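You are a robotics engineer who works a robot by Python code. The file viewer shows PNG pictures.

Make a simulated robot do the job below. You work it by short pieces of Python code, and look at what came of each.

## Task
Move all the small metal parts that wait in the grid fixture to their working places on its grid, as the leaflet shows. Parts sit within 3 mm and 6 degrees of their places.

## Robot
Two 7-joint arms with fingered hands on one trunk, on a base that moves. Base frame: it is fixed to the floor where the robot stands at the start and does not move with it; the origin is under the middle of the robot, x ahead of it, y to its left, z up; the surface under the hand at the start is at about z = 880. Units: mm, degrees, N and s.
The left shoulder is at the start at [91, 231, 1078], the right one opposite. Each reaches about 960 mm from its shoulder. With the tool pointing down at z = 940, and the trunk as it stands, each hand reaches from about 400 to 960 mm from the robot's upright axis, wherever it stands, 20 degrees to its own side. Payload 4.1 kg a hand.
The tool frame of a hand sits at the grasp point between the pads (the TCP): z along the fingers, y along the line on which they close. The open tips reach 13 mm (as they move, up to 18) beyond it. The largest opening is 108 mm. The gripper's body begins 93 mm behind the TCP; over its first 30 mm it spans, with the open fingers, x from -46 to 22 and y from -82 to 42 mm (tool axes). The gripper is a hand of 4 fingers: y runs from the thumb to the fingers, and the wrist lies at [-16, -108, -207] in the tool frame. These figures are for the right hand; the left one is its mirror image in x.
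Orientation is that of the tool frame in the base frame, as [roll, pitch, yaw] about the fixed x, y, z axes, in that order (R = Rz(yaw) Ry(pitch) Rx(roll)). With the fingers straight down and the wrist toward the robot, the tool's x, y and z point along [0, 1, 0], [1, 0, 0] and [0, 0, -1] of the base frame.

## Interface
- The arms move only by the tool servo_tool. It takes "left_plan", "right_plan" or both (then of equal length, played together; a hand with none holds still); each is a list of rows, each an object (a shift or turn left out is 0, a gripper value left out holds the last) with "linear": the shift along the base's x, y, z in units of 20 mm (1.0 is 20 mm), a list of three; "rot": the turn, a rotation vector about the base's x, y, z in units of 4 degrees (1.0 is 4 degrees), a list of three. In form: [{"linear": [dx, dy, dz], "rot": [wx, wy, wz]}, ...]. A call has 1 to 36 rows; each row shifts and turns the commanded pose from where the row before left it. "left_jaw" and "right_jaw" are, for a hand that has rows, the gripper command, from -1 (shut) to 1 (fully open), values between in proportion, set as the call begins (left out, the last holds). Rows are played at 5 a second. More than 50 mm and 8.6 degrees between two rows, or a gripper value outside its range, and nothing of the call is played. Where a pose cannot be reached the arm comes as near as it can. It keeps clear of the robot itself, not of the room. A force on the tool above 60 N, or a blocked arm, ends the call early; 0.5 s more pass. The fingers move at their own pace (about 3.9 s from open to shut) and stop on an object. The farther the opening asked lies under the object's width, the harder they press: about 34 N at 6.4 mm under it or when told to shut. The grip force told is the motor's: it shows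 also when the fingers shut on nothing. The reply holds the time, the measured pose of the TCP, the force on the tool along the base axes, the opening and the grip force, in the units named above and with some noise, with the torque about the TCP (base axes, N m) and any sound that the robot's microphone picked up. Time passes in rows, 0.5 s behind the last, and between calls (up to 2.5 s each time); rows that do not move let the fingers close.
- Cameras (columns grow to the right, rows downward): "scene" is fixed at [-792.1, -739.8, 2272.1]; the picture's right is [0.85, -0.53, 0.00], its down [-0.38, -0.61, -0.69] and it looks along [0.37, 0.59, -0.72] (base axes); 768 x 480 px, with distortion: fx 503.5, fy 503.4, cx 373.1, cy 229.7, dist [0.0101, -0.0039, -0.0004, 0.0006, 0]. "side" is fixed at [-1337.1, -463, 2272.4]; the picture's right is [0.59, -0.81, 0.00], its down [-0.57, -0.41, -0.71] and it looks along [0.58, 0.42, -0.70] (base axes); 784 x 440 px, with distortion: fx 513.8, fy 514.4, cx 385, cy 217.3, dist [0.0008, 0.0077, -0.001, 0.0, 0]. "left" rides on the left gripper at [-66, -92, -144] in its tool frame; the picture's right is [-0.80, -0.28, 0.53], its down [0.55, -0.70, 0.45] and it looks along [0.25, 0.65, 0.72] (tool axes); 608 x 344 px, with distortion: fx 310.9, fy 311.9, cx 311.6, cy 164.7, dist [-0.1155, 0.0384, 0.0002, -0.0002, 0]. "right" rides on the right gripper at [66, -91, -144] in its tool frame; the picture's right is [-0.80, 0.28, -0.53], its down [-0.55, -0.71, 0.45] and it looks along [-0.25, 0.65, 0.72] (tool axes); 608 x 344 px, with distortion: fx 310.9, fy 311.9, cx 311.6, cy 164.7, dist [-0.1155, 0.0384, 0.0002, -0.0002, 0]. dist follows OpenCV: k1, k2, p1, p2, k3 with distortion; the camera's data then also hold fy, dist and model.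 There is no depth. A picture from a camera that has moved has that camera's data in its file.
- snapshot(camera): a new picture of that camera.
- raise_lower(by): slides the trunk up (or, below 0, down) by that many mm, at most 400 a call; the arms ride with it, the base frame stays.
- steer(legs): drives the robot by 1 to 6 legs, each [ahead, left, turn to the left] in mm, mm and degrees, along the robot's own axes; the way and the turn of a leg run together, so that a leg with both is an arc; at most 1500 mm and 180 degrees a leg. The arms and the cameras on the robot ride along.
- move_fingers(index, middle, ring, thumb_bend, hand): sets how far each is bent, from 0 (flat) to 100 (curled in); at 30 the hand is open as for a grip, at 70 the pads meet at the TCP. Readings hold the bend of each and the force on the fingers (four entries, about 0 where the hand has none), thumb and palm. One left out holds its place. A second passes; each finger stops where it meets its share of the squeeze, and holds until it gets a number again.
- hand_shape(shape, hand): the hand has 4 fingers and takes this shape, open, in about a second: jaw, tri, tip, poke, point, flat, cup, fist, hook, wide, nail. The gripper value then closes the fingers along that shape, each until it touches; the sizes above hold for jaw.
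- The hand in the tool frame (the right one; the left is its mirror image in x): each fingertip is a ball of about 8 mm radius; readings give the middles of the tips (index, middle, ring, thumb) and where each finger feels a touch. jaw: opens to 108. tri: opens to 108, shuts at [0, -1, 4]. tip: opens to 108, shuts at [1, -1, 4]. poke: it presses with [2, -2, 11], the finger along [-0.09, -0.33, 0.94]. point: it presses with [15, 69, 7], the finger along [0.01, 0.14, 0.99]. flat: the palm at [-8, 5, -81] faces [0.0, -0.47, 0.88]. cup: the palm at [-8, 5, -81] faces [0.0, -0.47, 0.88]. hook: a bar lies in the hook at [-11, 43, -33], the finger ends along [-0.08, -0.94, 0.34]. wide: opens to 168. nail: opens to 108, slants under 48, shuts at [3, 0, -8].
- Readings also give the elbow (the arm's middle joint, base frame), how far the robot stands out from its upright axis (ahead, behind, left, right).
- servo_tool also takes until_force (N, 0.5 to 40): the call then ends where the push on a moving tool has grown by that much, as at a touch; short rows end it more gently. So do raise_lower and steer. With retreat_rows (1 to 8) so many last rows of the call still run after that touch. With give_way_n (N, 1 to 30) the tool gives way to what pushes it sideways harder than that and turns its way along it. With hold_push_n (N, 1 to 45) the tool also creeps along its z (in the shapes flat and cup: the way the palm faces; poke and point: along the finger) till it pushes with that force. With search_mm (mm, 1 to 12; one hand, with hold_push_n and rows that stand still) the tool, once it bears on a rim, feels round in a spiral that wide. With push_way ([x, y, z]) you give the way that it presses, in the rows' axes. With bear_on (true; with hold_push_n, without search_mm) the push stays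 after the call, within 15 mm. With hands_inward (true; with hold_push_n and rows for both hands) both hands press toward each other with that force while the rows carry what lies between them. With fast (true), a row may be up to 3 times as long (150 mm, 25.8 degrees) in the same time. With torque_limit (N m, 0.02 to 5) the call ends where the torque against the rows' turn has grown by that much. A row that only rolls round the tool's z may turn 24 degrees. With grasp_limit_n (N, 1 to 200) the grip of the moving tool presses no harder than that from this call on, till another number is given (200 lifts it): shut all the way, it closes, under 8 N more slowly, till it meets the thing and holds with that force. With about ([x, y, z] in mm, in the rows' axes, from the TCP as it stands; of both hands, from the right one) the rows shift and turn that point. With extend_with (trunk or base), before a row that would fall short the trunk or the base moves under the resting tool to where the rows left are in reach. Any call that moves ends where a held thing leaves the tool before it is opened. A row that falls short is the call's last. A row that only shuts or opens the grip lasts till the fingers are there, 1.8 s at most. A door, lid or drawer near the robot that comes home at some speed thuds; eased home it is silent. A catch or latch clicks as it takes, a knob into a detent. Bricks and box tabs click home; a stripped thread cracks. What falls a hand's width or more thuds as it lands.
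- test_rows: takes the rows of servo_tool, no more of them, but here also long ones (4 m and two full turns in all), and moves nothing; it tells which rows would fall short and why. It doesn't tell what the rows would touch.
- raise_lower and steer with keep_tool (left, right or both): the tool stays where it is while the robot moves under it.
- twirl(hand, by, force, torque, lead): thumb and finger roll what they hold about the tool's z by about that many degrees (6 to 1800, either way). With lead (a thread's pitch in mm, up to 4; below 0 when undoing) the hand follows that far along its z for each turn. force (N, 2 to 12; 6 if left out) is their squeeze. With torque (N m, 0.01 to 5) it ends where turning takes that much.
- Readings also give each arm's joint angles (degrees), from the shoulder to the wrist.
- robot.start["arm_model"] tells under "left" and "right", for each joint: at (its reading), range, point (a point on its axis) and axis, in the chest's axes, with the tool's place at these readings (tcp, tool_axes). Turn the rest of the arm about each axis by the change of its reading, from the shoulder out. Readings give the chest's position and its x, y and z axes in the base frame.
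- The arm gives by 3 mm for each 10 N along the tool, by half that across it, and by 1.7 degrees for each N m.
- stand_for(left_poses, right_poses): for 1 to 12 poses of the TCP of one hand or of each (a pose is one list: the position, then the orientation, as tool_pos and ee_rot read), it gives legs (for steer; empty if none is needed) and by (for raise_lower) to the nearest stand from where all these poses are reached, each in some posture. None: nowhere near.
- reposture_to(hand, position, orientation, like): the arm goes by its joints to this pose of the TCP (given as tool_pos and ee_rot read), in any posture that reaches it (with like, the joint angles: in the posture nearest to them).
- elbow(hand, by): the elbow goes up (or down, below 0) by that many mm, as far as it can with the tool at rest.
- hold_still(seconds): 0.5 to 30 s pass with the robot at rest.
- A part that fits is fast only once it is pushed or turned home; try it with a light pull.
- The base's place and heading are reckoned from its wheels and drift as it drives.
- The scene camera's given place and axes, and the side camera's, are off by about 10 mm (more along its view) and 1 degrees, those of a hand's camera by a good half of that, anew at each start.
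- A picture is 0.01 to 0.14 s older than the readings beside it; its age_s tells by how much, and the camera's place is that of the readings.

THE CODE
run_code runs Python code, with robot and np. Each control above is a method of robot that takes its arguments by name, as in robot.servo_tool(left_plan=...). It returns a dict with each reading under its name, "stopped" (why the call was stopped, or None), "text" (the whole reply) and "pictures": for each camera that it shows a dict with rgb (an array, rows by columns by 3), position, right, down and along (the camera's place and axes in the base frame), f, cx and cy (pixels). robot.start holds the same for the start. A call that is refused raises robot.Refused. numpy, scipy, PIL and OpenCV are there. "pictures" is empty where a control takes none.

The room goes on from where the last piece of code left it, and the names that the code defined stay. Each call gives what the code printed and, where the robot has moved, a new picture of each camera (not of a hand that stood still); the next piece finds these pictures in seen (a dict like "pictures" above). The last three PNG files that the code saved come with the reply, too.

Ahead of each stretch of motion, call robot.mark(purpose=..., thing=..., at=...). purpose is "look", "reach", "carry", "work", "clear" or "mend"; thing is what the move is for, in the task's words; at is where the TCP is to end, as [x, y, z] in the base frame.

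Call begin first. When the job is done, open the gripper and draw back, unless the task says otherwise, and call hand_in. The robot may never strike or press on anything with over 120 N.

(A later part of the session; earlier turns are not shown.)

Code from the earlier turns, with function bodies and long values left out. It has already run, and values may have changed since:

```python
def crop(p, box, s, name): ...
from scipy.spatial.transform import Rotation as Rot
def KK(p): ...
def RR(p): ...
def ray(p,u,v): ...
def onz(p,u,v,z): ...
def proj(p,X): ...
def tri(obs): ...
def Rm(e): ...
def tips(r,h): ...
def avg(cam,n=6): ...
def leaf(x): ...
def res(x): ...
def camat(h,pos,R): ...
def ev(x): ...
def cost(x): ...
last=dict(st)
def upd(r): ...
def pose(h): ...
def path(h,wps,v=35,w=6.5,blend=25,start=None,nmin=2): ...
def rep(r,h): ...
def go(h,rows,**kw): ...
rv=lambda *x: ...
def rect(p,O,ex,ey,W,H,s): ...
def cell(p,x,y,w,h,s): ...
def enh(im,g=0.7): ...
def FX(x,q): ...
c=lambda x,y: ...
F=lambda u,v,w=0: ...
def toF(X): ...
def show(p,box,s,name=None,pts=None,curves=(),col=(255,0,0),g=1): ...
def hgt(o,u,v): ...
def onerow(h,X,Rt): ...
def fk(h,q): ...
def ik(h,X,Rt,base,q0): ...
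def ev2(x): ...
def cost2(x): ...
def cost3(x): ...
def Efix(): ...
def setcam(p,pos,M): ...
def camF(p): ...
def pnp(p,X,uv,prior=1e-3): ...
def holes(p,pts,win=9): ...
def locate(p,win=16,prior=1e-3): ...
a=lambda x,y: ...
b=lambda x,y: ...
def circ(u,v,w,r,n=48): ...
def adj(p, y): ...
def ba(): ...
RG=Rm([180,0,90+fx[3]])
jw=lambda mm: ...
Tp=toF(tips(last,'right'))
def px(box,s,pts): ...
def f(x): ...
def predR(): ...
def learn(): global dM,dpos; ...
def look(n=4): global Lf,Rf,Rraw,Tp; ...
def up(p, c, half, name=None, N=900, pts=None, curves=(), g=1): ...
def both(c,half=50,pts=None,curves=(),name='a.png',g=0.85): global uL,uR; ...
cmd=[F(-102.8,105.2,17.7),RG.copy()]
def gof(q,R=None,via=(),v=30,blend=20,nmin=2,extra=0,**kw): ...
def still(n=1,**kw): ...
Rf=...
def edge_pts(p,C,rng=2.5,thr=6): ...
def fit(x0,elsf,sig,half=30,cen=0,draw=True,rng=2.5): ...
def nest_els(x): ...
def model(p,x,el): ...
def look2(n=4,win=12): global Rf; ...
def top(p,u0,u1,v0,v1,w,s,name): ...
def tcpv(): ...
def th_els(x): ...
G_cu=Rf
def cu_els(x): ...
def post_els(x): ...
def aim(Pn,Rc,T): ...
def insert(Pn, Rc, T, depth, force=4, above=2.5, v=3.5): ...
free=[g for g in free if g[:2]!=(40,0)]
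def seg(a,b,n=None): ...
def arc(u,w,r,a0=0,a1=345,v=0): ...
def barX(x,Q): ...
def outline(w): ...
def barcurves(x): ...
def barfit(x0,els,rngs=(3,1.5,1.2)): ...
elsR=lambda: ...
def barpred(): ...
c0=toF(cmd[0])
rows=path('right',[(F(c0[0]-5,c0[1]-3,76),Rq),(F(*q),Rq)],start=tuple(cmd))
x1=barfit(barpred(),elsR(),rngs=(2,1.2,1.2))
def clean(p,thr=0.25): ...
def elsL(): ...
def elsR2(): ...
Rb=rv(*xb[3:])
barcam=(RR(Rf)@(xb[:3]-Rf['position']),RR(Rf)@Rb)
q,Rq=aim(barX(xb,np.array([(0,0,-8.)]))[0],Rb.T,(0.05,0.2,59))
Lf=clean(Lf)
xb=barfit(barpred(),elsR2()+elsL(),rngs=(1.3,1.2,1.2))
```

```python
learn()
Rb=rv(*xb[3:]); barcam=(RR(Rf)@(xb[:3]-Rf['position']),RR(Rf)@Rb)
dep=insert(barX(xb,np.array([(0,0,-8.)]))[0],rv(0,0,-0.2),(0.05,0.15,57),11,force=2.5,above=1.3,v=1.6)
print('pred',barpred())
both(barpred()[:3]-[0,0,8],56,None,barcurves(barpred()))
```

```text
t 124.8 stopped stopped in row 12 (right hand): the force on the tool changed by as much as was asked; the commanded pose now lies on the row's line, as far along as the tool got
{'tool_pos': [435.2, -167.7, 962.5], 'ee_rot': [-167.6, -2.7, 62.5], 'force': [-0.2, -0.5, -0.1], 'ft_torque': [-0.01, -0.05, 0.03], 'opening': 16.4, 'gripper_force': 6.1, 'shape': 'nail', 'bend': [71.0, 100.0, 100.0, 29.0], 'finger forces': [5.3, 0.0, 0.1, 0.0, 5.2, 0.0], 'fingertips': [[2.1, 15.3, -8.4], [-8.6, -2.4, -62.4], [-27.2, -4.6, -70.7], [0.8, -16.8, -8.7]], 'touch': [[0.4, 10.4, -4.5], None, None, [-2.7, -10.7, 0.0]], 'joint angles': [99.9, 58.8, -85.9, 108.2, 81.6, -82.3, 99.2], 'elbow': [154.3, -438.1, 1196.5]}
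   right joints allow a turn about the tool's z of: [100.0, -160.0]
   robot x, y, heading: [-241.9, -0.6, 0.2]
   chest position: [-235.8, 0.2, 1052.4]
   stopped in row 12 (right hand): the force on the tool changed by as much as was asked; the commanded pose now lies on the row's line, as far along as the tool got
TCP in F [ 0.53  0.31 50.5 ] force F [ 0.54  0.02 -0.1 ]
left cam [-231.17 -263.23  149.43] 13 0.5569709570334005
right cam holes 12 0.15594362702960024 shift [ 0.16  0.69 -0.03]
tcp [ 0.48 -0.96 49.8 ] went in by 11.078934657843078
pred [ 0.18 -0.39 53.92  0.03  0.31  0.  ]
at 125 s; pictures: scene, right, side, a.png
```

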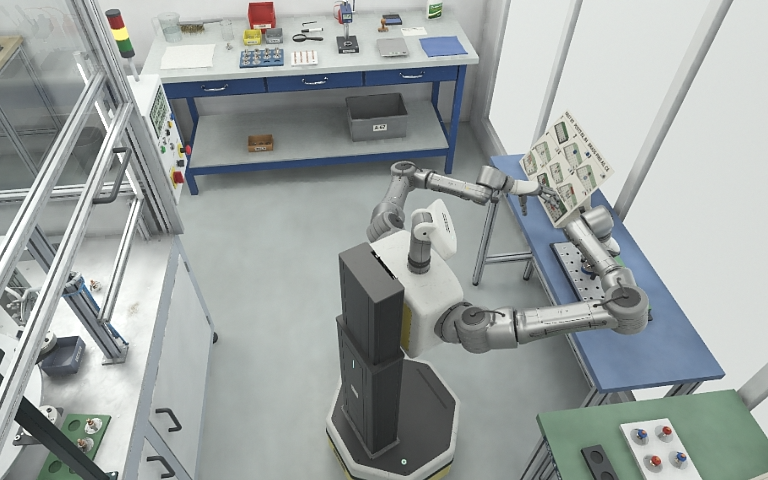

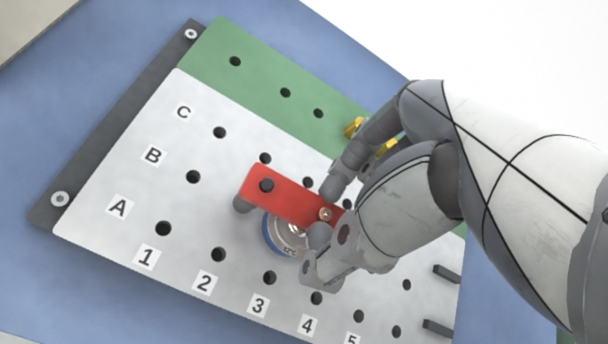

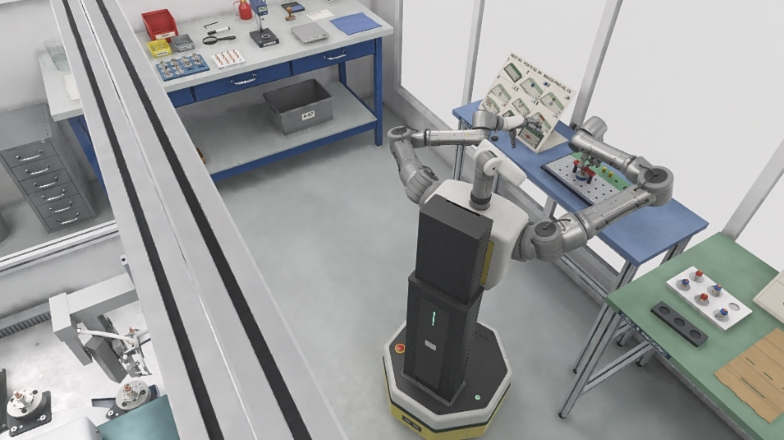

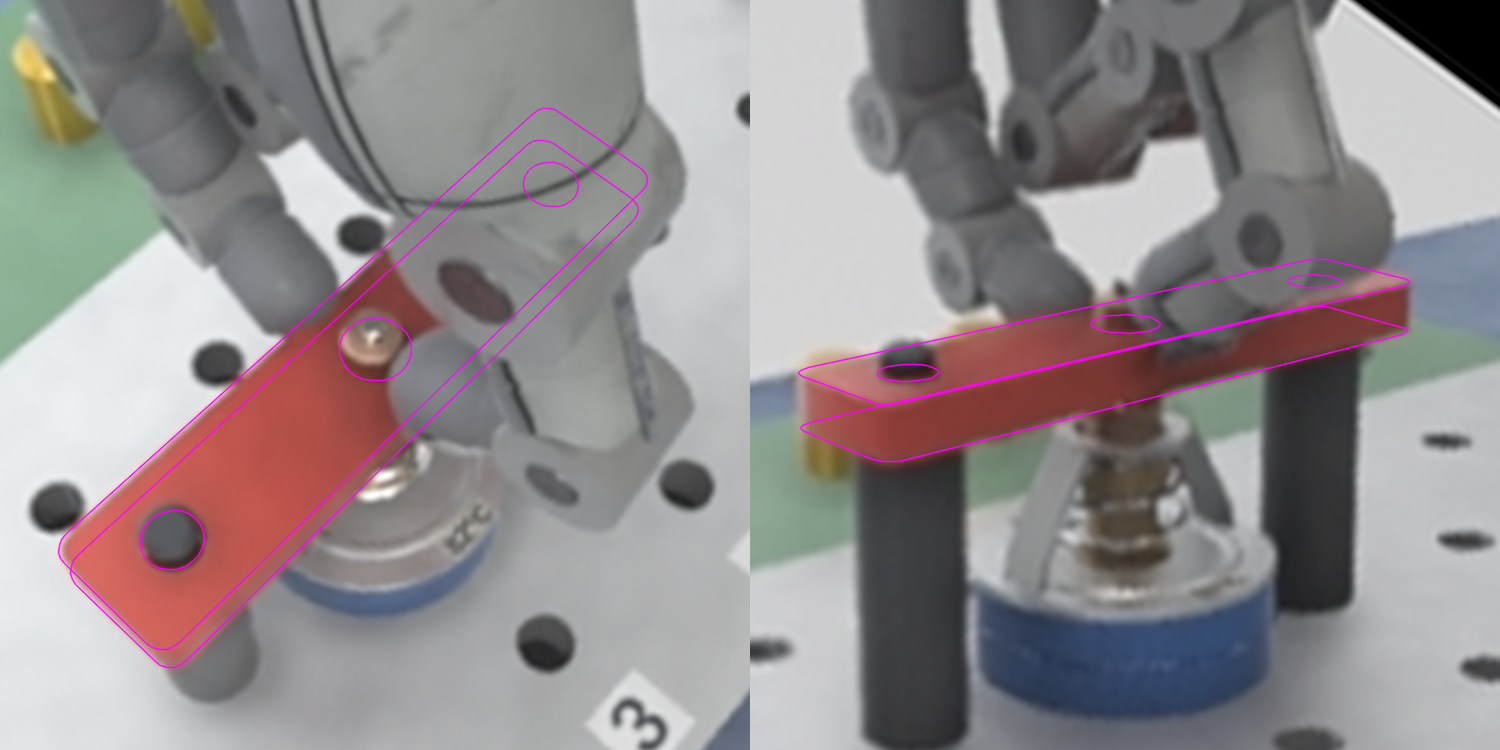

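```python
learn()
robot.mark(purpose='clear',thing='red bar',at=F(0,0,88).tolist())
c0=toF(cmd[0])
r=still(1,jaw=jw(33))
r=gof((c0[0],c0[1],88),R=RG,via=[(c0[0],c0[1],64,cmd[1])],v=14,blend=8)
look2(8,win=16); learn(); print(tcpv(),toF(cmd[0])); ASM3=Rf
xb=barfit([0,0,54,0,0,0],[(Rf,seg((-47,11,0),(0,11,0))),(Rf,seg((-52,-7,0),(-52,7,0))),(Rf,seg((-47,-11,-8),(-12,-11,-8)))]+elsL(),rngs=(1.3,1.2,1.2))
both((0,0,35),56,None,barcurves(xb),name='b.png')
robot.mark(purpose='reach',thing='first brass pin',at=F(20,105,17.5).tolist())
r=upd(robot.hand_shape(shape='tri',hand='right'))
off=toF(cmd[0])-tcpv(); off=np.array([0.9,0.4,off[2]])
q=np.array([19.8,105.1,18])+off
r=gof(q,via=[(15,70,82),q+[0,0,42]],v=13,blend=18,jaw=jw(28))
look2(); print(tcpv()); both((20,105,14),36,Tp,[circ(20,105,0,7.4),circ(20,105,20,7.4)])
```

```text
t 126.2 stopped None
{'tool_pos': [434.8, -167.9, 962.4], 'ee_rot': [-167.6, -2.7, 62.5], 'force': [0.4, -0.3, 0.3], 'mean force': [0.25, -0.1, 0.09], 'ft_torque': [0.01, 0.01, 0.0], 'opening': 31.8, 'gripper_force': 0.2, 'shape': 'nail', 'bend': [65.0, 94.0, 96.0, 29.0], 'finger forces': [0.0, 0.0, 0.0, 0.0, 0.0, 0.0], 'fingertips': [[1.0, 24.2, -6.7], [-9.1, -4.1, -51.5], [-27.6, -7.7, -61.1], [-0.6, -24.4, -9.1]], 'joint angles': [99.8, 58.9, -85.9, 108.3, 81.6, -82.3, 99.3], 'elbow': [152.8, -438.0, 1194.8]}
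   right joints allow a turn about the tool's z of: [100.0, -160.0]
   robot x, y, heading: [-241.9, -0.6, 0.2]
   chest position: [-235.8, 0.2, 1052.5]
TCP in F [ 0.88  0.02 50.4 ] force F [0.11 0.49 0.3 ]
t 127.5 stopped None
{'tool_pos': [436.2, -167.1, 999.4], 'ee_rot': [179.9, -0.1, 66.3], 'force': [0.2, -0.6, 0.2], 'ft_torque': [0.0, 0.0, 0.04], 'opening': 32.2, 'gripper_force': 0.0, 'shape': 'nail', 'bend': [65.0, 93.0, 95.0, 29.0], 'finger forces': [0.0, 0.1, 0.0, 0.1, 0.0, 0.1], 'fingertips': [[1.0, 24.2, -6.7], [-8.6, -3.9, -50.9], [-26.8, -7.9, -59.8], [-0.6, -24.4, -9.1]], 'joint angles': [103.4, 59.3, -87.3, 114.0, 71.9, -85.9, 101.3], 'elbow': [148.3, -433.7, 1216.8]}
   right joints allow a turn about the tool's z of: [120.0, -170.0]
   robot x, y, heading: [-241.9, -0.6, 0.2]
   chest position: [-236.0, 0.2, 1052.5]
TCP in F [-0.42  0.98 87.4 ] force F [0.47 0.43 0.2 ]
left cam [-231.26 -263.2   149.52] 13 0.5442923154633738
right cam holes 10 0.14713608355746727 shift [ 1.59 -2.01 -2.36]
[-0.85 -1.05 87.72] [ 1.39  0.08 88.  ]
bar [-0.49 -0.77 54.17  0.87 -0.02 -0.09] +- [0.08 0.12 0.12 0.46 0.08 0.11] med 0.10470365340614529
t 131.7 stopped None
{'tool_pos': [523.5, -227.5, 928.6], 'ee_rot': [179.9, 0.0, 66.3], 'force': [0.7, -0.1, -0.4], 'ft_torque': [0.02, 0.02, -0.02], 'opening': 29.7, 'gripper_force': 0.0, 'shape': 'tri', 'bend': [60.0, 60.0, 95.0, 59.0], 'finger forces': [0.0, 0.0, 0.0, 0.0, 0.0, 0.1], 'fingertips': [[10.1, 22.2, 3.7], [-9.2, 21.9, 4.2], [-26.8, -7.2, -59.9], [-0.8, -23.0, 2.5]], 'joint angles': [95.5, 57.2, -91.7, 98.4, 65.1, -74.0, 91.5], 'elbow': [163.4, -436.6, 1169.2]}
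   right joints allow a turn about the tool's z of: [100.0, -130.0]
   robot x, y, heading: [-241.9, -0.6, 0.2]
   chest position: [-235.7, 0.1, 1052.1]
TCP in F [ 19.43 105.26  16.6 ] force F [-0.19  0.68 -0.4 ]
left cam [-230.79 -263.28  149.39] 13 0.5093642815366266
right cam holes 7 0.10030087348374993 shift [-1.62 -1.19  0.32]
[ 20.36 103.48  17.42]
at 132 s; pictures: scene, right, side, b.png, a.png
```

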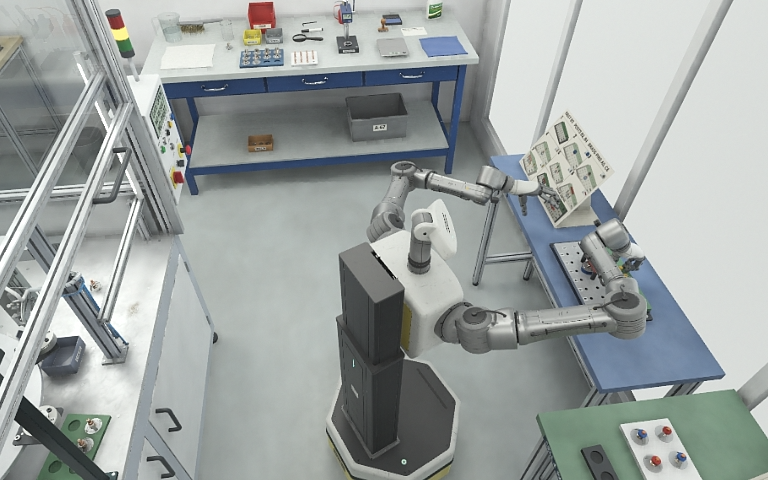

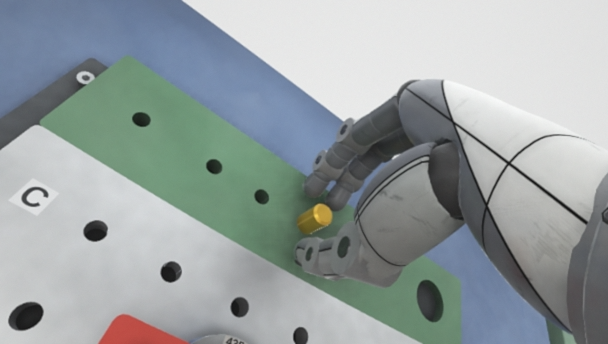

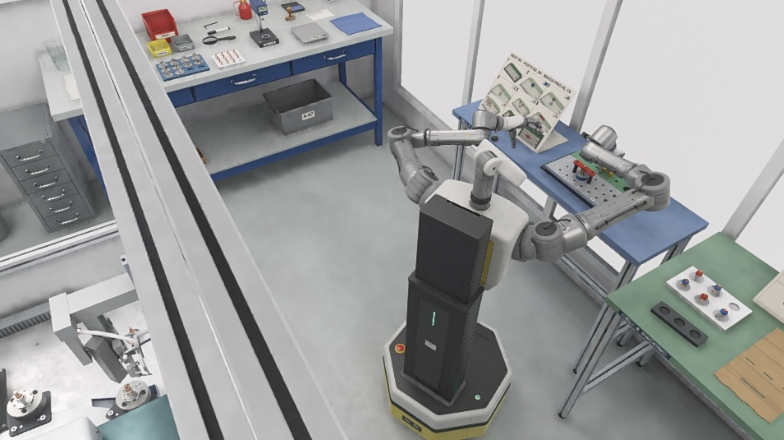

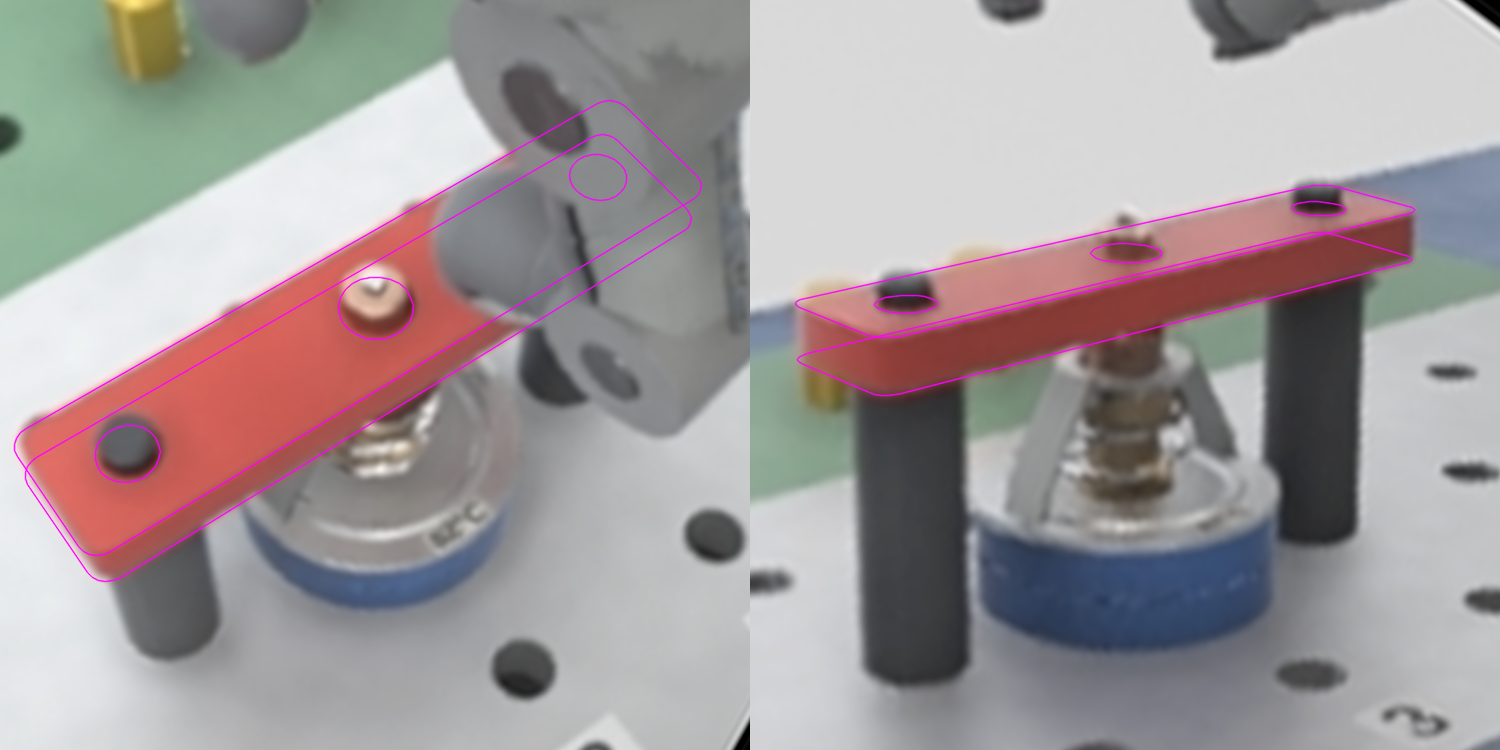

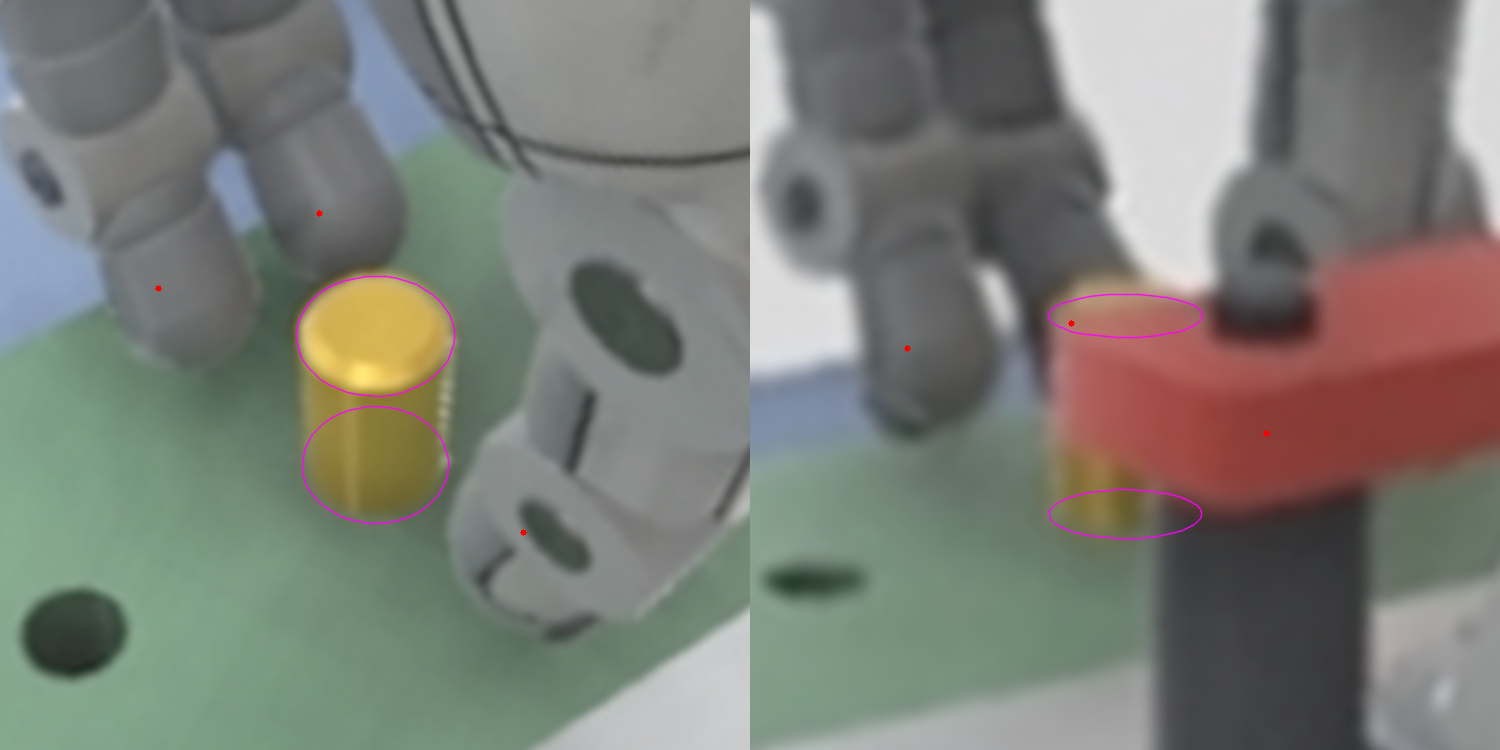

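```python
learn()
r=gof(toF(cmd[0])+[-0.4,1.5,0.7],extra=6,jaw=-1,grasp_limit_n=10)
look2(2); zg=tcpv()[2]; print(tcpv())
ff=last['right_finger forces']
if min(ff[0],ff[1],ff[4])>1:
    robot.mark(purpose='carry',thing='first brass pin',at=F(80,-40,18).tolist())
    c0=toF(cmd[0])
    r=gof((81.2,-39.5,37.5),via=[(c0[0],c0[1],54),(84,55,56),(84,-28,52)],v=16,blend=15)
    free+= [(20.,105.,0.)]
    look2(8); print(tcpv()); both((80,-40,20),36,None,[circ(80,-40,0,4.9),circ(80,-40,tcpv()[2]-zg,7.4),circ(80,-40,20+tcpv()[2]-zg,7.4)])
```

```text
t 135.0 stopped None
{'tool_pos': [524.5, -230.0, 929.4], 'ee_rot': [179.9, -0.1, 66.2], 'force': [-0.7, 0.5, 0.2], 'mean force': [-0.32, 0.49, -0.01], 'ft_torque': [0.02, 0.06, -0.01], 'opening': 5.8, 'gripper_force': 9.9, 'shape': 'tri', 'bend': [70.0, 70.0, 100.0, 66.0], 'finger forces': [4.0, 4.0, 0.0, 0.0, 8.7, 0.0], 'fingertips': [[10.5, 7.8, 3.8], [-9.7, 7.9, 4.1], [-27.0, -3.3, -70.7], [-0.2, -13.0, 2.8]], 'touch': [[5.5, 4.2, 4.4], [-5.9, 3.7, 4.0], None, [1.2, -6.5, 3.3]], 'joint angles': [95.4, 57.1, -91.6, 97.8, 65.2, -73.8, 91.1], 'elbow': [162.9, -432.9, 1166.2]}
   right joints allow a turn about the tool's z of: [90.0, -120.0]
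   robot x, y, heading: [-241.9, -0.6, 0.2]
   chest position: [-235.8, 0.2, 1052.1]
TCP in F [ 21.31 107.19  17.4 ] force F [-0.17 -0.84  0.2 ]
left cam [-230.85 -263.55  149.56] 13 0.5478109157941887
right cam holes 7 0.11484294157985529 shift [0.69 0.99 1.11]
[ 20.3  105.48  18.43]
t 138.7 stopped None
{'tool_pos': [366.9, -224.8, 948.7], 'ee_rot': [179.9, -0.1, 66.2], 'force': [-0.1, 0.2, -0.2], 'ft_torque': [0.01, 0.02, 0.01], 'opening': 5.8, 'gripper_force': 9.8, 'shape': 'tri', 'bend': [70.0, 70.0, 100.0, 66.0], 'finger forces': [4.1, 4.3, 0.0, 0.0, 8.3, 0.0], 'fingertips': [[10.5, 7.8, 3.8], [-9.7, 7.9, 4.1], [-27.0, -3.3, -70.7], [-0.2, -13.0, 2.8]], 'touch': [[5.8, 3.7, 4.0], [-5.8, 4.7, 3.4], None, [2.0, -7.0, 2.5]], 'joint angles': [98.0, 71.2, -89.5, 131.1, 65.3, -84.7, 107.5], 'elbow': [101.0, -499.2, 1196.9]}
   right joints allow a turn about the tool's z of: [80.0, -260.0]
   robot x, y, heading: [-241.9, -0.6, 0.2]
   chest position: [-236.2, -0.1, 1052.8]
TCP in F [ 80.41 -39.    36.7 ] force F [-0.14 -0.17 -0.2 ]
left cam [-231.   -262.91  149.52] 12 0.5164574683127287
right cam holes 11 0.16096563325041413 shift [ 0.12 -1.23 -1.2 ]
[ 80.31 -41.38  37.38]
at 139 s; pictures: scene, right, side, a.png
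```

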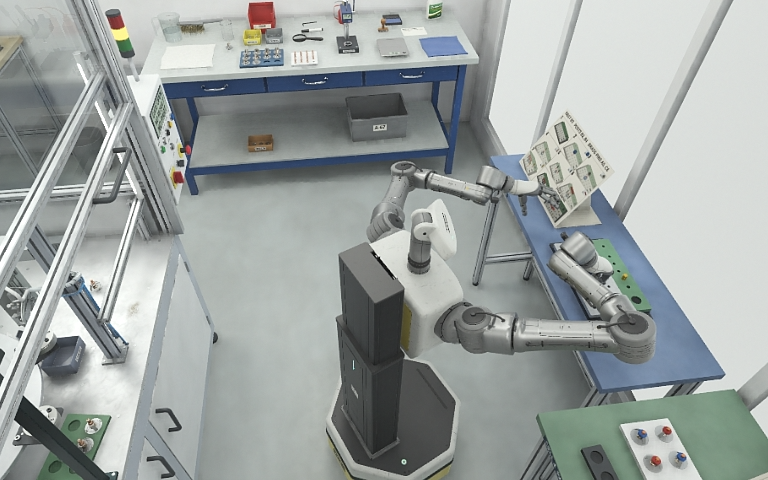

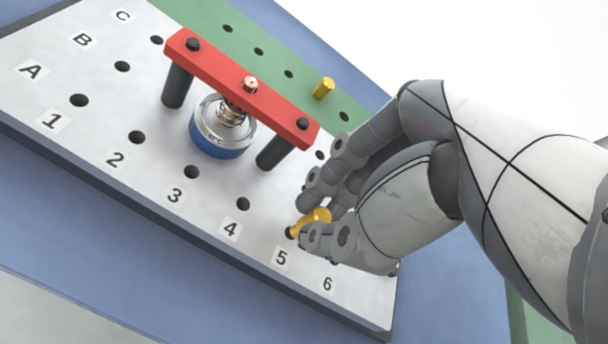

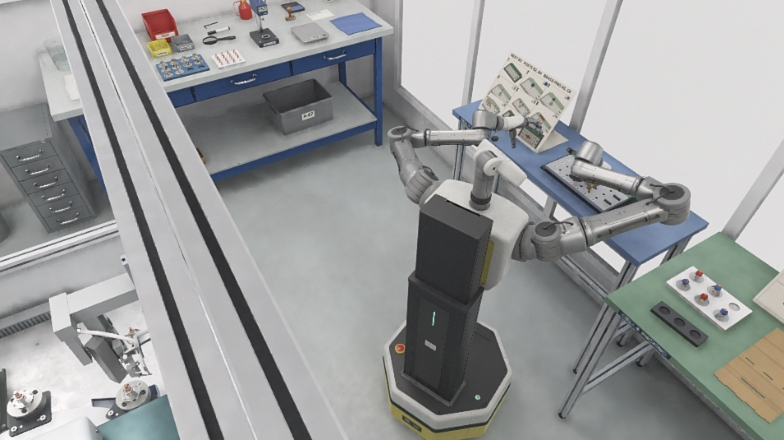

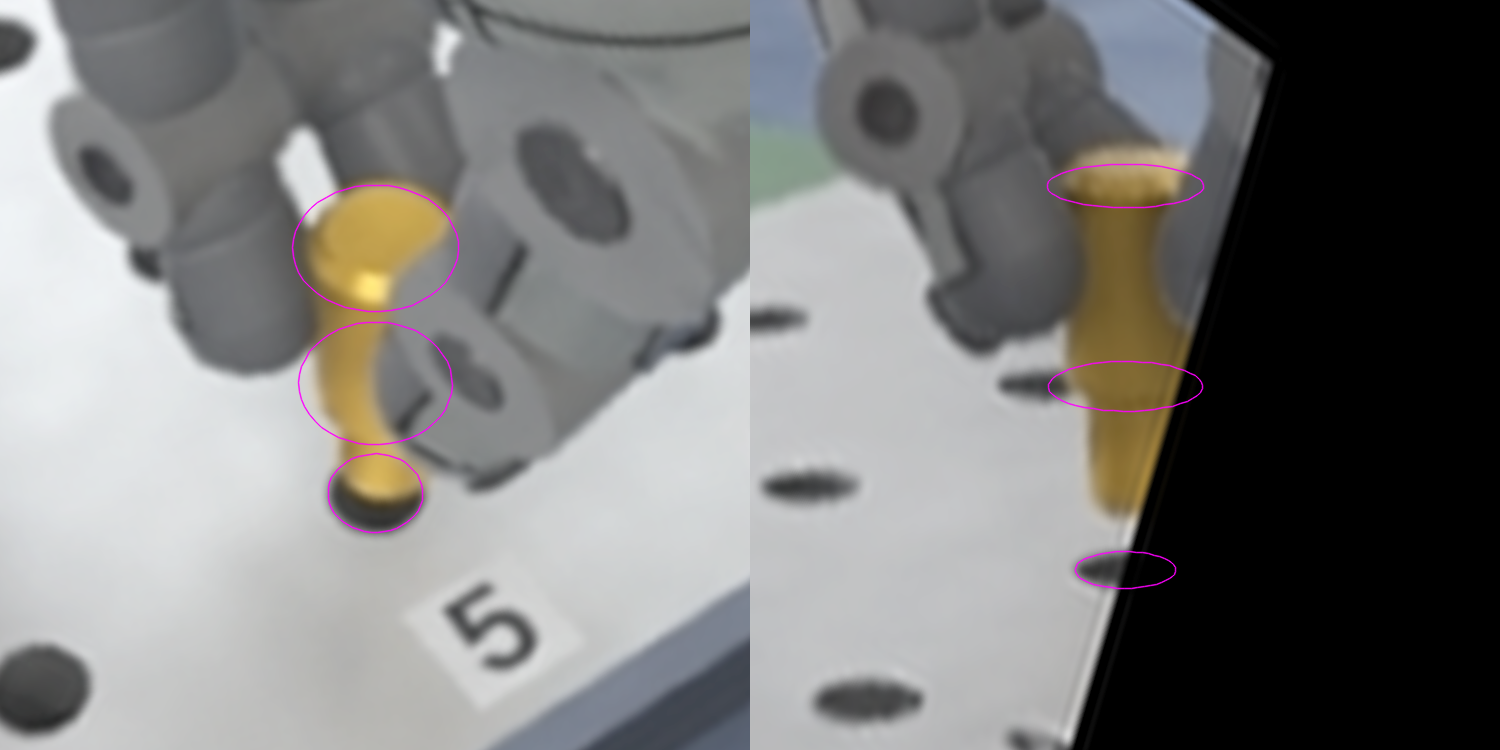

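```python
learn(); Lf=clean(Lf)
def br_els(x):
    return [(Lf,('s',7.4,2.5,6,-1)),(Lf,('s',4.7,-8,-3,-1)),(Lf,('c',x[6],-12,-40,10)),(Lf,('c',6.5,x[5],150,220)),
            (Rf,('s',7.4,1,8,-1)),(Rf,('c',7.4,0.3,-85,-52)),(Rf,('s',4.7,-9.5,-7,-1)),(Rf,('c',x[6],-12,-50,40)),(Rf,('c',6.5,x[5],140,230))]
xp=fit([80.3,-41.5,19,0,0,20.8,3.8],br_els,[3,3,.3,3,3,.3,.4],30,4,rng=1.5)
Rp=rv(xp[3],xp[4],0); print('peg tip',xp[:3]+Rp@[0,0,-12],'grip',xp[:3]+Rp@[0,0,14.5])
```

```text
fit [ 81.17 -40.7   19.54   1.64  -0.74  21.03   6.1 ] +- [0.19 0.2  0.19 0.62 1.02 0.22 0.39] med 0.20359915350268418
peg tip [ 81.33 -40.35   7.55] grip [ 80.99 -41.11  34.03]
at 139 s; pictures: b.png
```

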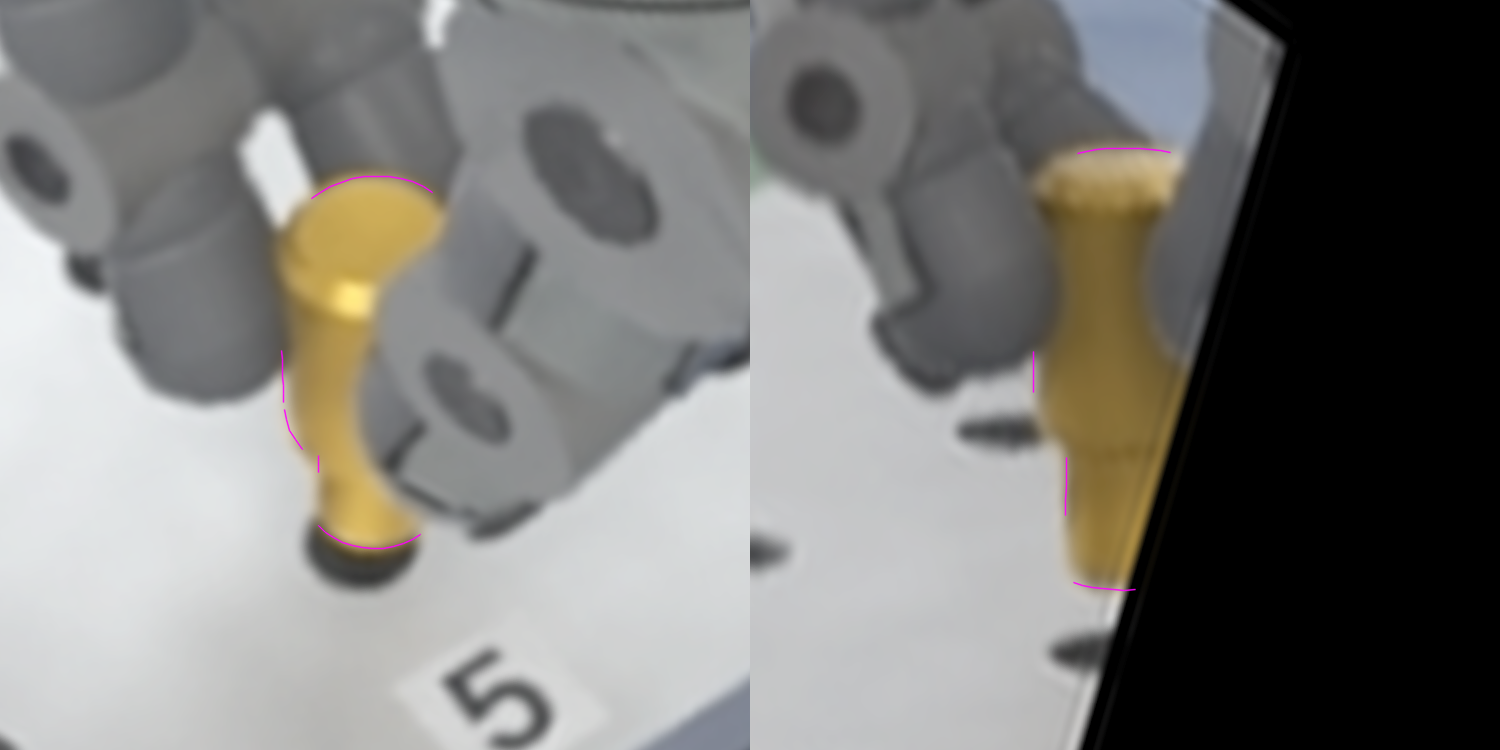

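```python
def br_els(x):
    return [(Lf,('s',x[7],2.5,6,-1)),(Lf,('s',4.6,-8,-3,-1)),(Lf,('c',4.1,x[6],-40,10)),(Lf,('c',6.5,x[5],150,220)),
            (Rf,('s',x[7],1,8,-1)),(Rf,('c',x[7],0.3,-85,-52)),(Rf,('s',4.6,-11.5,-8,-1)),(Rf,('c',4.2,x[6]+.2,-70,50)),(Rf,('c',6.5,x[5],140,230))]
xp=fit([80.8,-41.2,19,0,0,21,-13.5,7.3],br_els,[3,3,.3,3,3,.3,2,.2],30,4,rng=1.3)
Rp=rv(xp[3],xp[4],0); print('peg tip',xp[:3]+Rp@[0,0,xp[6]],'grip',xp[:3]+Rp@[0,0,14.5])
```

```text
fit [ 80.86 -40.54  18.98   1.47  -1.14  21.65 -14.99   6.69] +- [0.15 0.16 0.28 0.55 0.47 0.29 0.55 0.11] med 0.11730261325296881
peg tip [ 81.16 -40.15   4.  ] grip [ 80.58 -40.91  33.47]
at 139 s; pictures: b.png
```

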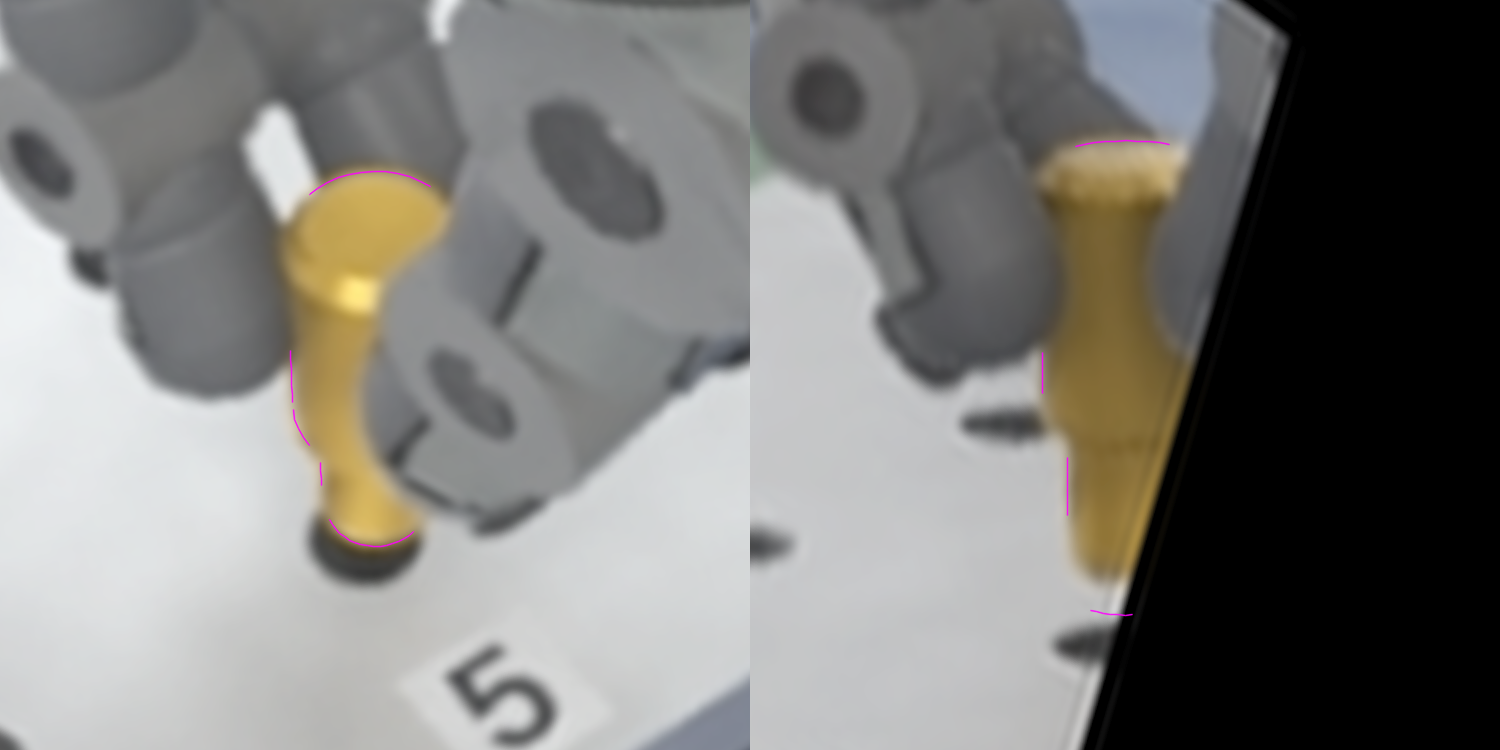

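```python
xs_=fit([55,105,0,0,0,7.2,20.5],lambda x:[(p,e) for p in (G_cu,) for e in [('s',x[5],2,18,-1),('s',x[5],2,18,1),('c',x[5]-.8,x[6],130,230),('c',x[5],0.3,-70,70)]],[.2,.2,.01,.3,.3,1,1],draw=False,rng=1.3)
xp=fit([80.4,-41.8,19.2,-1,1,20.8,-12.1,xs_[5]],br_els,[3,3,.3,4,4,.3,.15,.05],30,4,rng=1.3)
Rp=rv(xp[3],xp[4],0); print('peg tip',xp[:3]+Rp@[0,0,xp[6]],'grip',xp[:3]+Rp@[0,0,14.5])
```

```text
fit [ 55.03 104.82  -0.    -0.23  -0.92   6.66  21.97] +- [0.09 0.11 0.01 0.54 0.47 0.08 0.32] med 0.22631766117498797
fit [ 80.06 -41.54  19.34  -1.68   1.02  21.59 -12.25   6.62] +- [0.09 0.1  0.24 0.43 0.41 0.25 0.23 0.08] med 0.12855146041469084
peg tip [ 79.84 -41.9    7.1 ] grip [ 80.32 -41.11  33.84]
at 139 s; pictures: b.png
```

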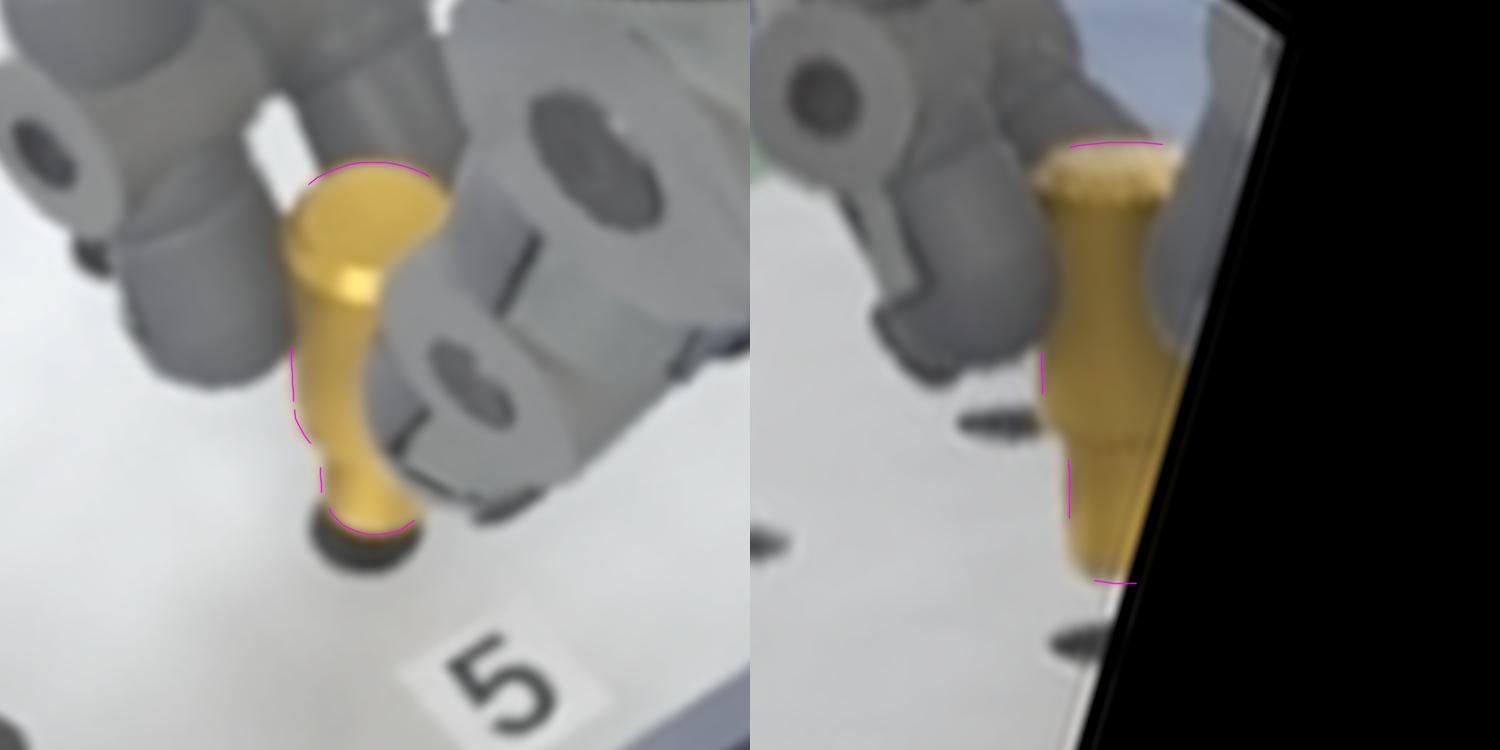

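```python
dep=insert(np.array([79.9,-41.85,7.1]),rv(1.3,-0.7,0),(80,-40,0),12,v=3)
both((80,-40,12),32,None,[circ(80,-40,0,6.8),circ(80,-40,21,6.5)])
```

```text
t 141.3 stopped stopped in row 9 (right hand): the force on the tool changed by as much as was asked; the commanded pose now lies on the row's line, as far along as the tool got
{'tool_pos': [367.7, -224.8, 929.3], 'ee_rot': [178.9, 0.5, 66.1], 'force': [-0.6, -0.7, 0.2], 'ft_torque': [-0.04, -0.01, 0.01], 'opening': 5.9, 'gripper_force': 9.9, 'shape': 'tri', 'bend': [70.0, 70.0, 100.0, 66.0], 'finger forces': [4.6, 4.8, 0.1, 0.0, 8.7, 0.0], 'fingertips': [[10.5, 7.8, 3.8], [-9.7, 7.9, 4.1], [-27.0, -3.3, -70.7], [-0.2, -13.0, 2.8]], 'touch': [[5.7, 3.5, 3.6], [-5.9, 3.7, 4.0], None, [0.6, -7.4, 3.3]], 'joint angles': [95.8, 70.1, -90.6, 131.6, 61.3, -85.1, 109.2], 'elbow': [107.6, -497.2, 1187.5]}
   right joints allow a turn about the tool's z of: [110.0, -260.0]
   robot x, y, heading: [-241.8, -0.6, 0.2]
   chest position: [-236.3, -0.1, 1052.7]
   stopped in row 9 (right hand): the force on the tool changed by as much as was asked; the commanded pose now lies on the row's line, as far along as the tool got
TCP in F [ 80.08 -38.27  17.3 ] force F [ 0.88 -0.26  0.2 ]
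left cam [-231.07 -262.75  149.28] 11 0.6518547766783377
right cam holes 10 0.12285692719137627 shift [0.1  1.19 1.19]
tcp [ 79.87 -39.97  18.01] went in by 12.26931259513151
at 141 s; pictures: scene, right, side, a.png
```

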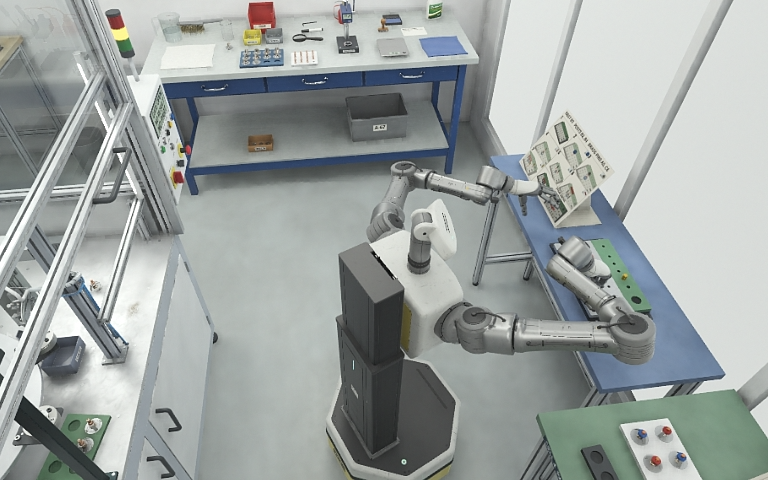

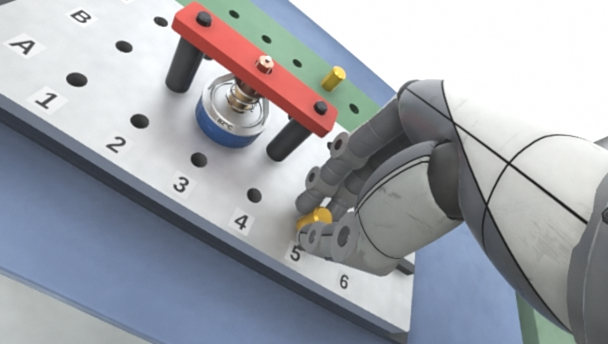

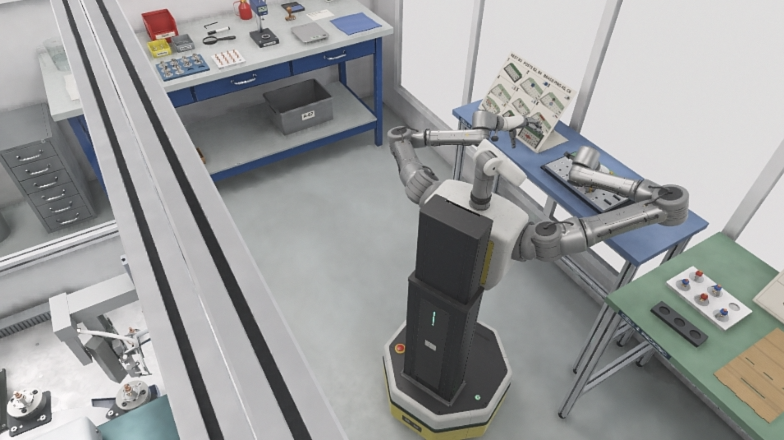

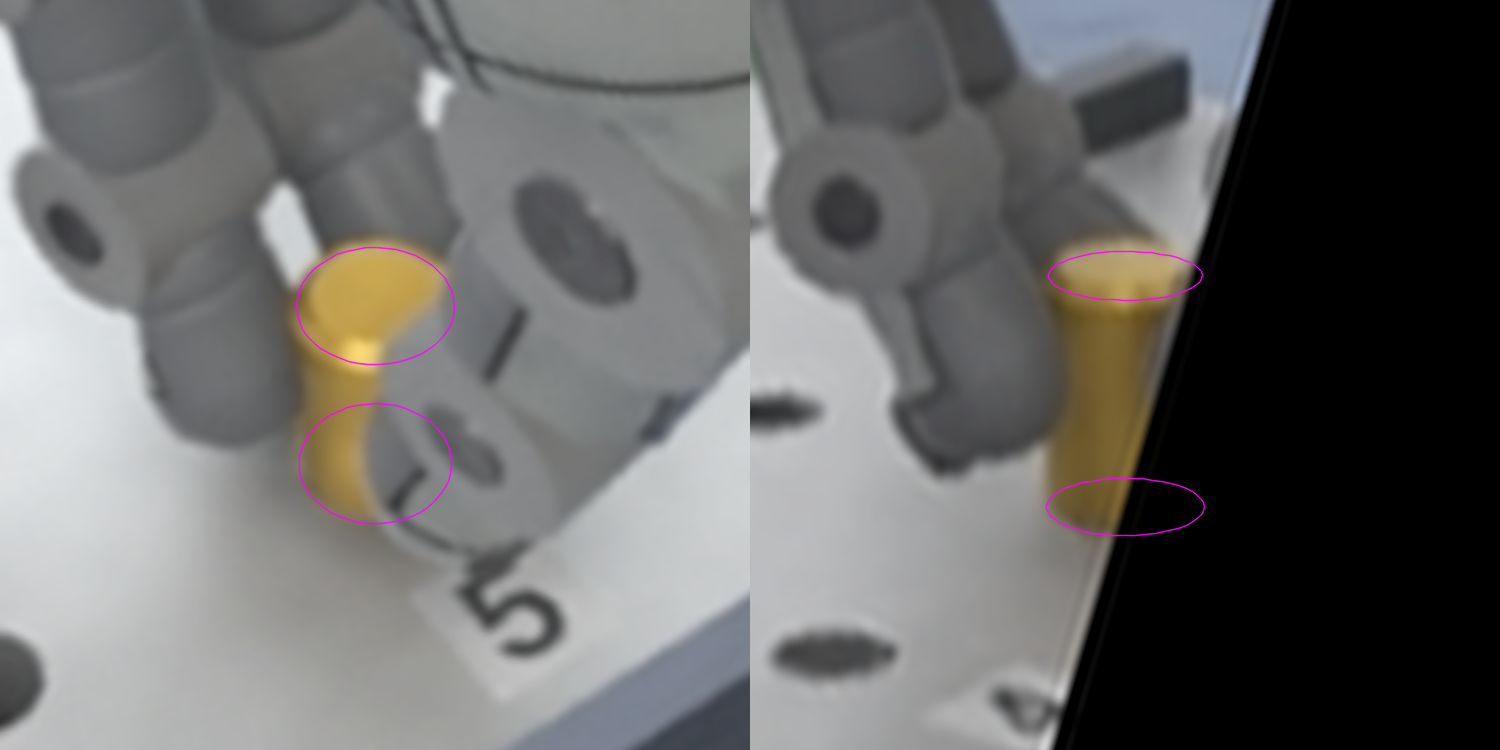

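```python
learn(); free=[g for g in free if g[:2]!=(80,-40)]
robot.mark(purpose='clear',thing='first brass pin',at=F(81,-40,44).tolist())
c0=toF(cmd[0]); off=c0-tcpv(); print(off)
r=still(1,jaw=jw(26))
r=gof((c0[0]+1,c0[1],44),R=RG,v=16)
robot.mark(purpose='reach',thing='second brass pin',at=F(55,105,18).tolist())
q=np.array([55.0,105.1,18.4])+[0.5,1.5,0.4]
r=gof(q,via=[(89,-20,56),(88,50,58),q+[0,0,34]],v=18,blend=14)
look2(); print(tcpv()); both((55,105,14),36,Tp,[circ(55,105,0,6.8),circ(55,105,21,6.5)])
```

```text
[1.06 1.63 0.12]
t 142.8 stopped None
{'tool_pos': [368.3, -225.3, 928.4], 'ee_rot': [178.9, 0.5, 66.1], 'force': [-0.1, -0.1, 0.1], 'mean force': [-0.15, 0.07, 0.57], 'ft_torque': [0.0, 0.0, 0.01], 'opening': 27.4, 'gripper_force': 0.1, 'shape': 'tri', 'bend': [61.0, 60.0, 95.0, 60.0], 'finger forces': [0.1, 0.1, 0.0, 0.0, 0.0, 0.0], 'fingertips': [[9.0, 20.5, 4.2], [-9.8, 21.3, 3.7], [-26.8, -7.0, -60.3], [-1.0, -22.4, 3.0]], 'joint angles': [95.7, 70.0, -90.7, 131.5, 61.2, -85.0, 109.2], 'elbow': [106.2, -496.5, 1185.9]}
   right joints allow a turn about the tool's z of: [110.0, -260.0]
   robot x, y, heading: [-241.9, -0.6, 0.2]
   chest position: [-236.2, -0.1, 1052.7]
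TCP in F [ 80.3  -37.52  16.4 ] force F [ 0.13 -0.05  0.1 ]
t 144.1 stopped None
{'tool_pos': [367.4, -227.4, 953.4], 'ee_rot': [179.9, 0.0, 66.1], 'force': [-0.1, -0.4, -0.2], 'ft_torque': [0.0, 0.03, -0.02], 'opening': 27.4, 'gripper_force': 0.1, 'shape': 'tri', 'bend': [61.0, 60.0, 95.0, 60.0], 'finger forces': [0.0, 0.0, 0.0, 0.1, 0.0, 0.0], 'fingertips': [[9.0, 20.5, 4.2], [-9.8, 21.3, 3.7], [-26.8, -7.0, -60.3], [-1.0, -22.4, 3.0]], 'joint angles': [97.8, 71.5, -88.4, 130.8, 65.9, -85.2, 106.6], 'elbow': [97.5, -499.8, 1196.6]}
   right joints allow a turn about the tool's z of: [80.0, -250.0]
   robot x, y, heading: [-241.9, -0.6, 0.2]
   chest position: [-236.2, -0.1, 1052.7]
TCP in F [ 82.58 -37.49  41.4 ] force F [ 0.41  0.07 -0.2 ]
t 146.9 stopped None
{'tool_pos': [511.0, -261.3, 928.4], 'ee_rot': [-180.0, 0.1, 66.2], 'force': [1.2, -0.3, 0.5], 'ft_torque': [-0.01, -0.03, 0.0], 'opening': 27.4, 'gripper_force': 0.1, 'shape': 'tri', 'bend': [61.0, 60.0, 95.0, 60.0], 'finger forces': [0.1, 0.0, 0.1, 0.1, 0.0, 0.0], 'fingertips': [[9.0, 20.5, 4.2], [-9.8, 21.3, 3.7], [-26.8, -7.0, -60.3], [-1.0, -22.4, 3.0]], 'joint angles': [93.7, 61.7, -90.5, 101.4, 64.2, -73.7, 89.9], 'elbow': [148.7, -461.9, 1167.8]}
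   right joints allow a turn about the tool's z of: [110.0, -130.0]
   robot x, y, heading: [-241.9, -0.6, 0.2]
   chest position: [-235.7, -0.1, 1052.1]
TCP in F [ 55.4  107.53  16.4 ] force F [-0.21  1.22  0.5 ]
left cam [-230.79 -263.14  149.53] 12 0.4665453013381735
right cam holes 8 0.16724690729002842 shift [0.08 0.38 0.18]
[ 54.71 105.75  18.34]
at 147 s; pictures: scene, right, side, a.png
```

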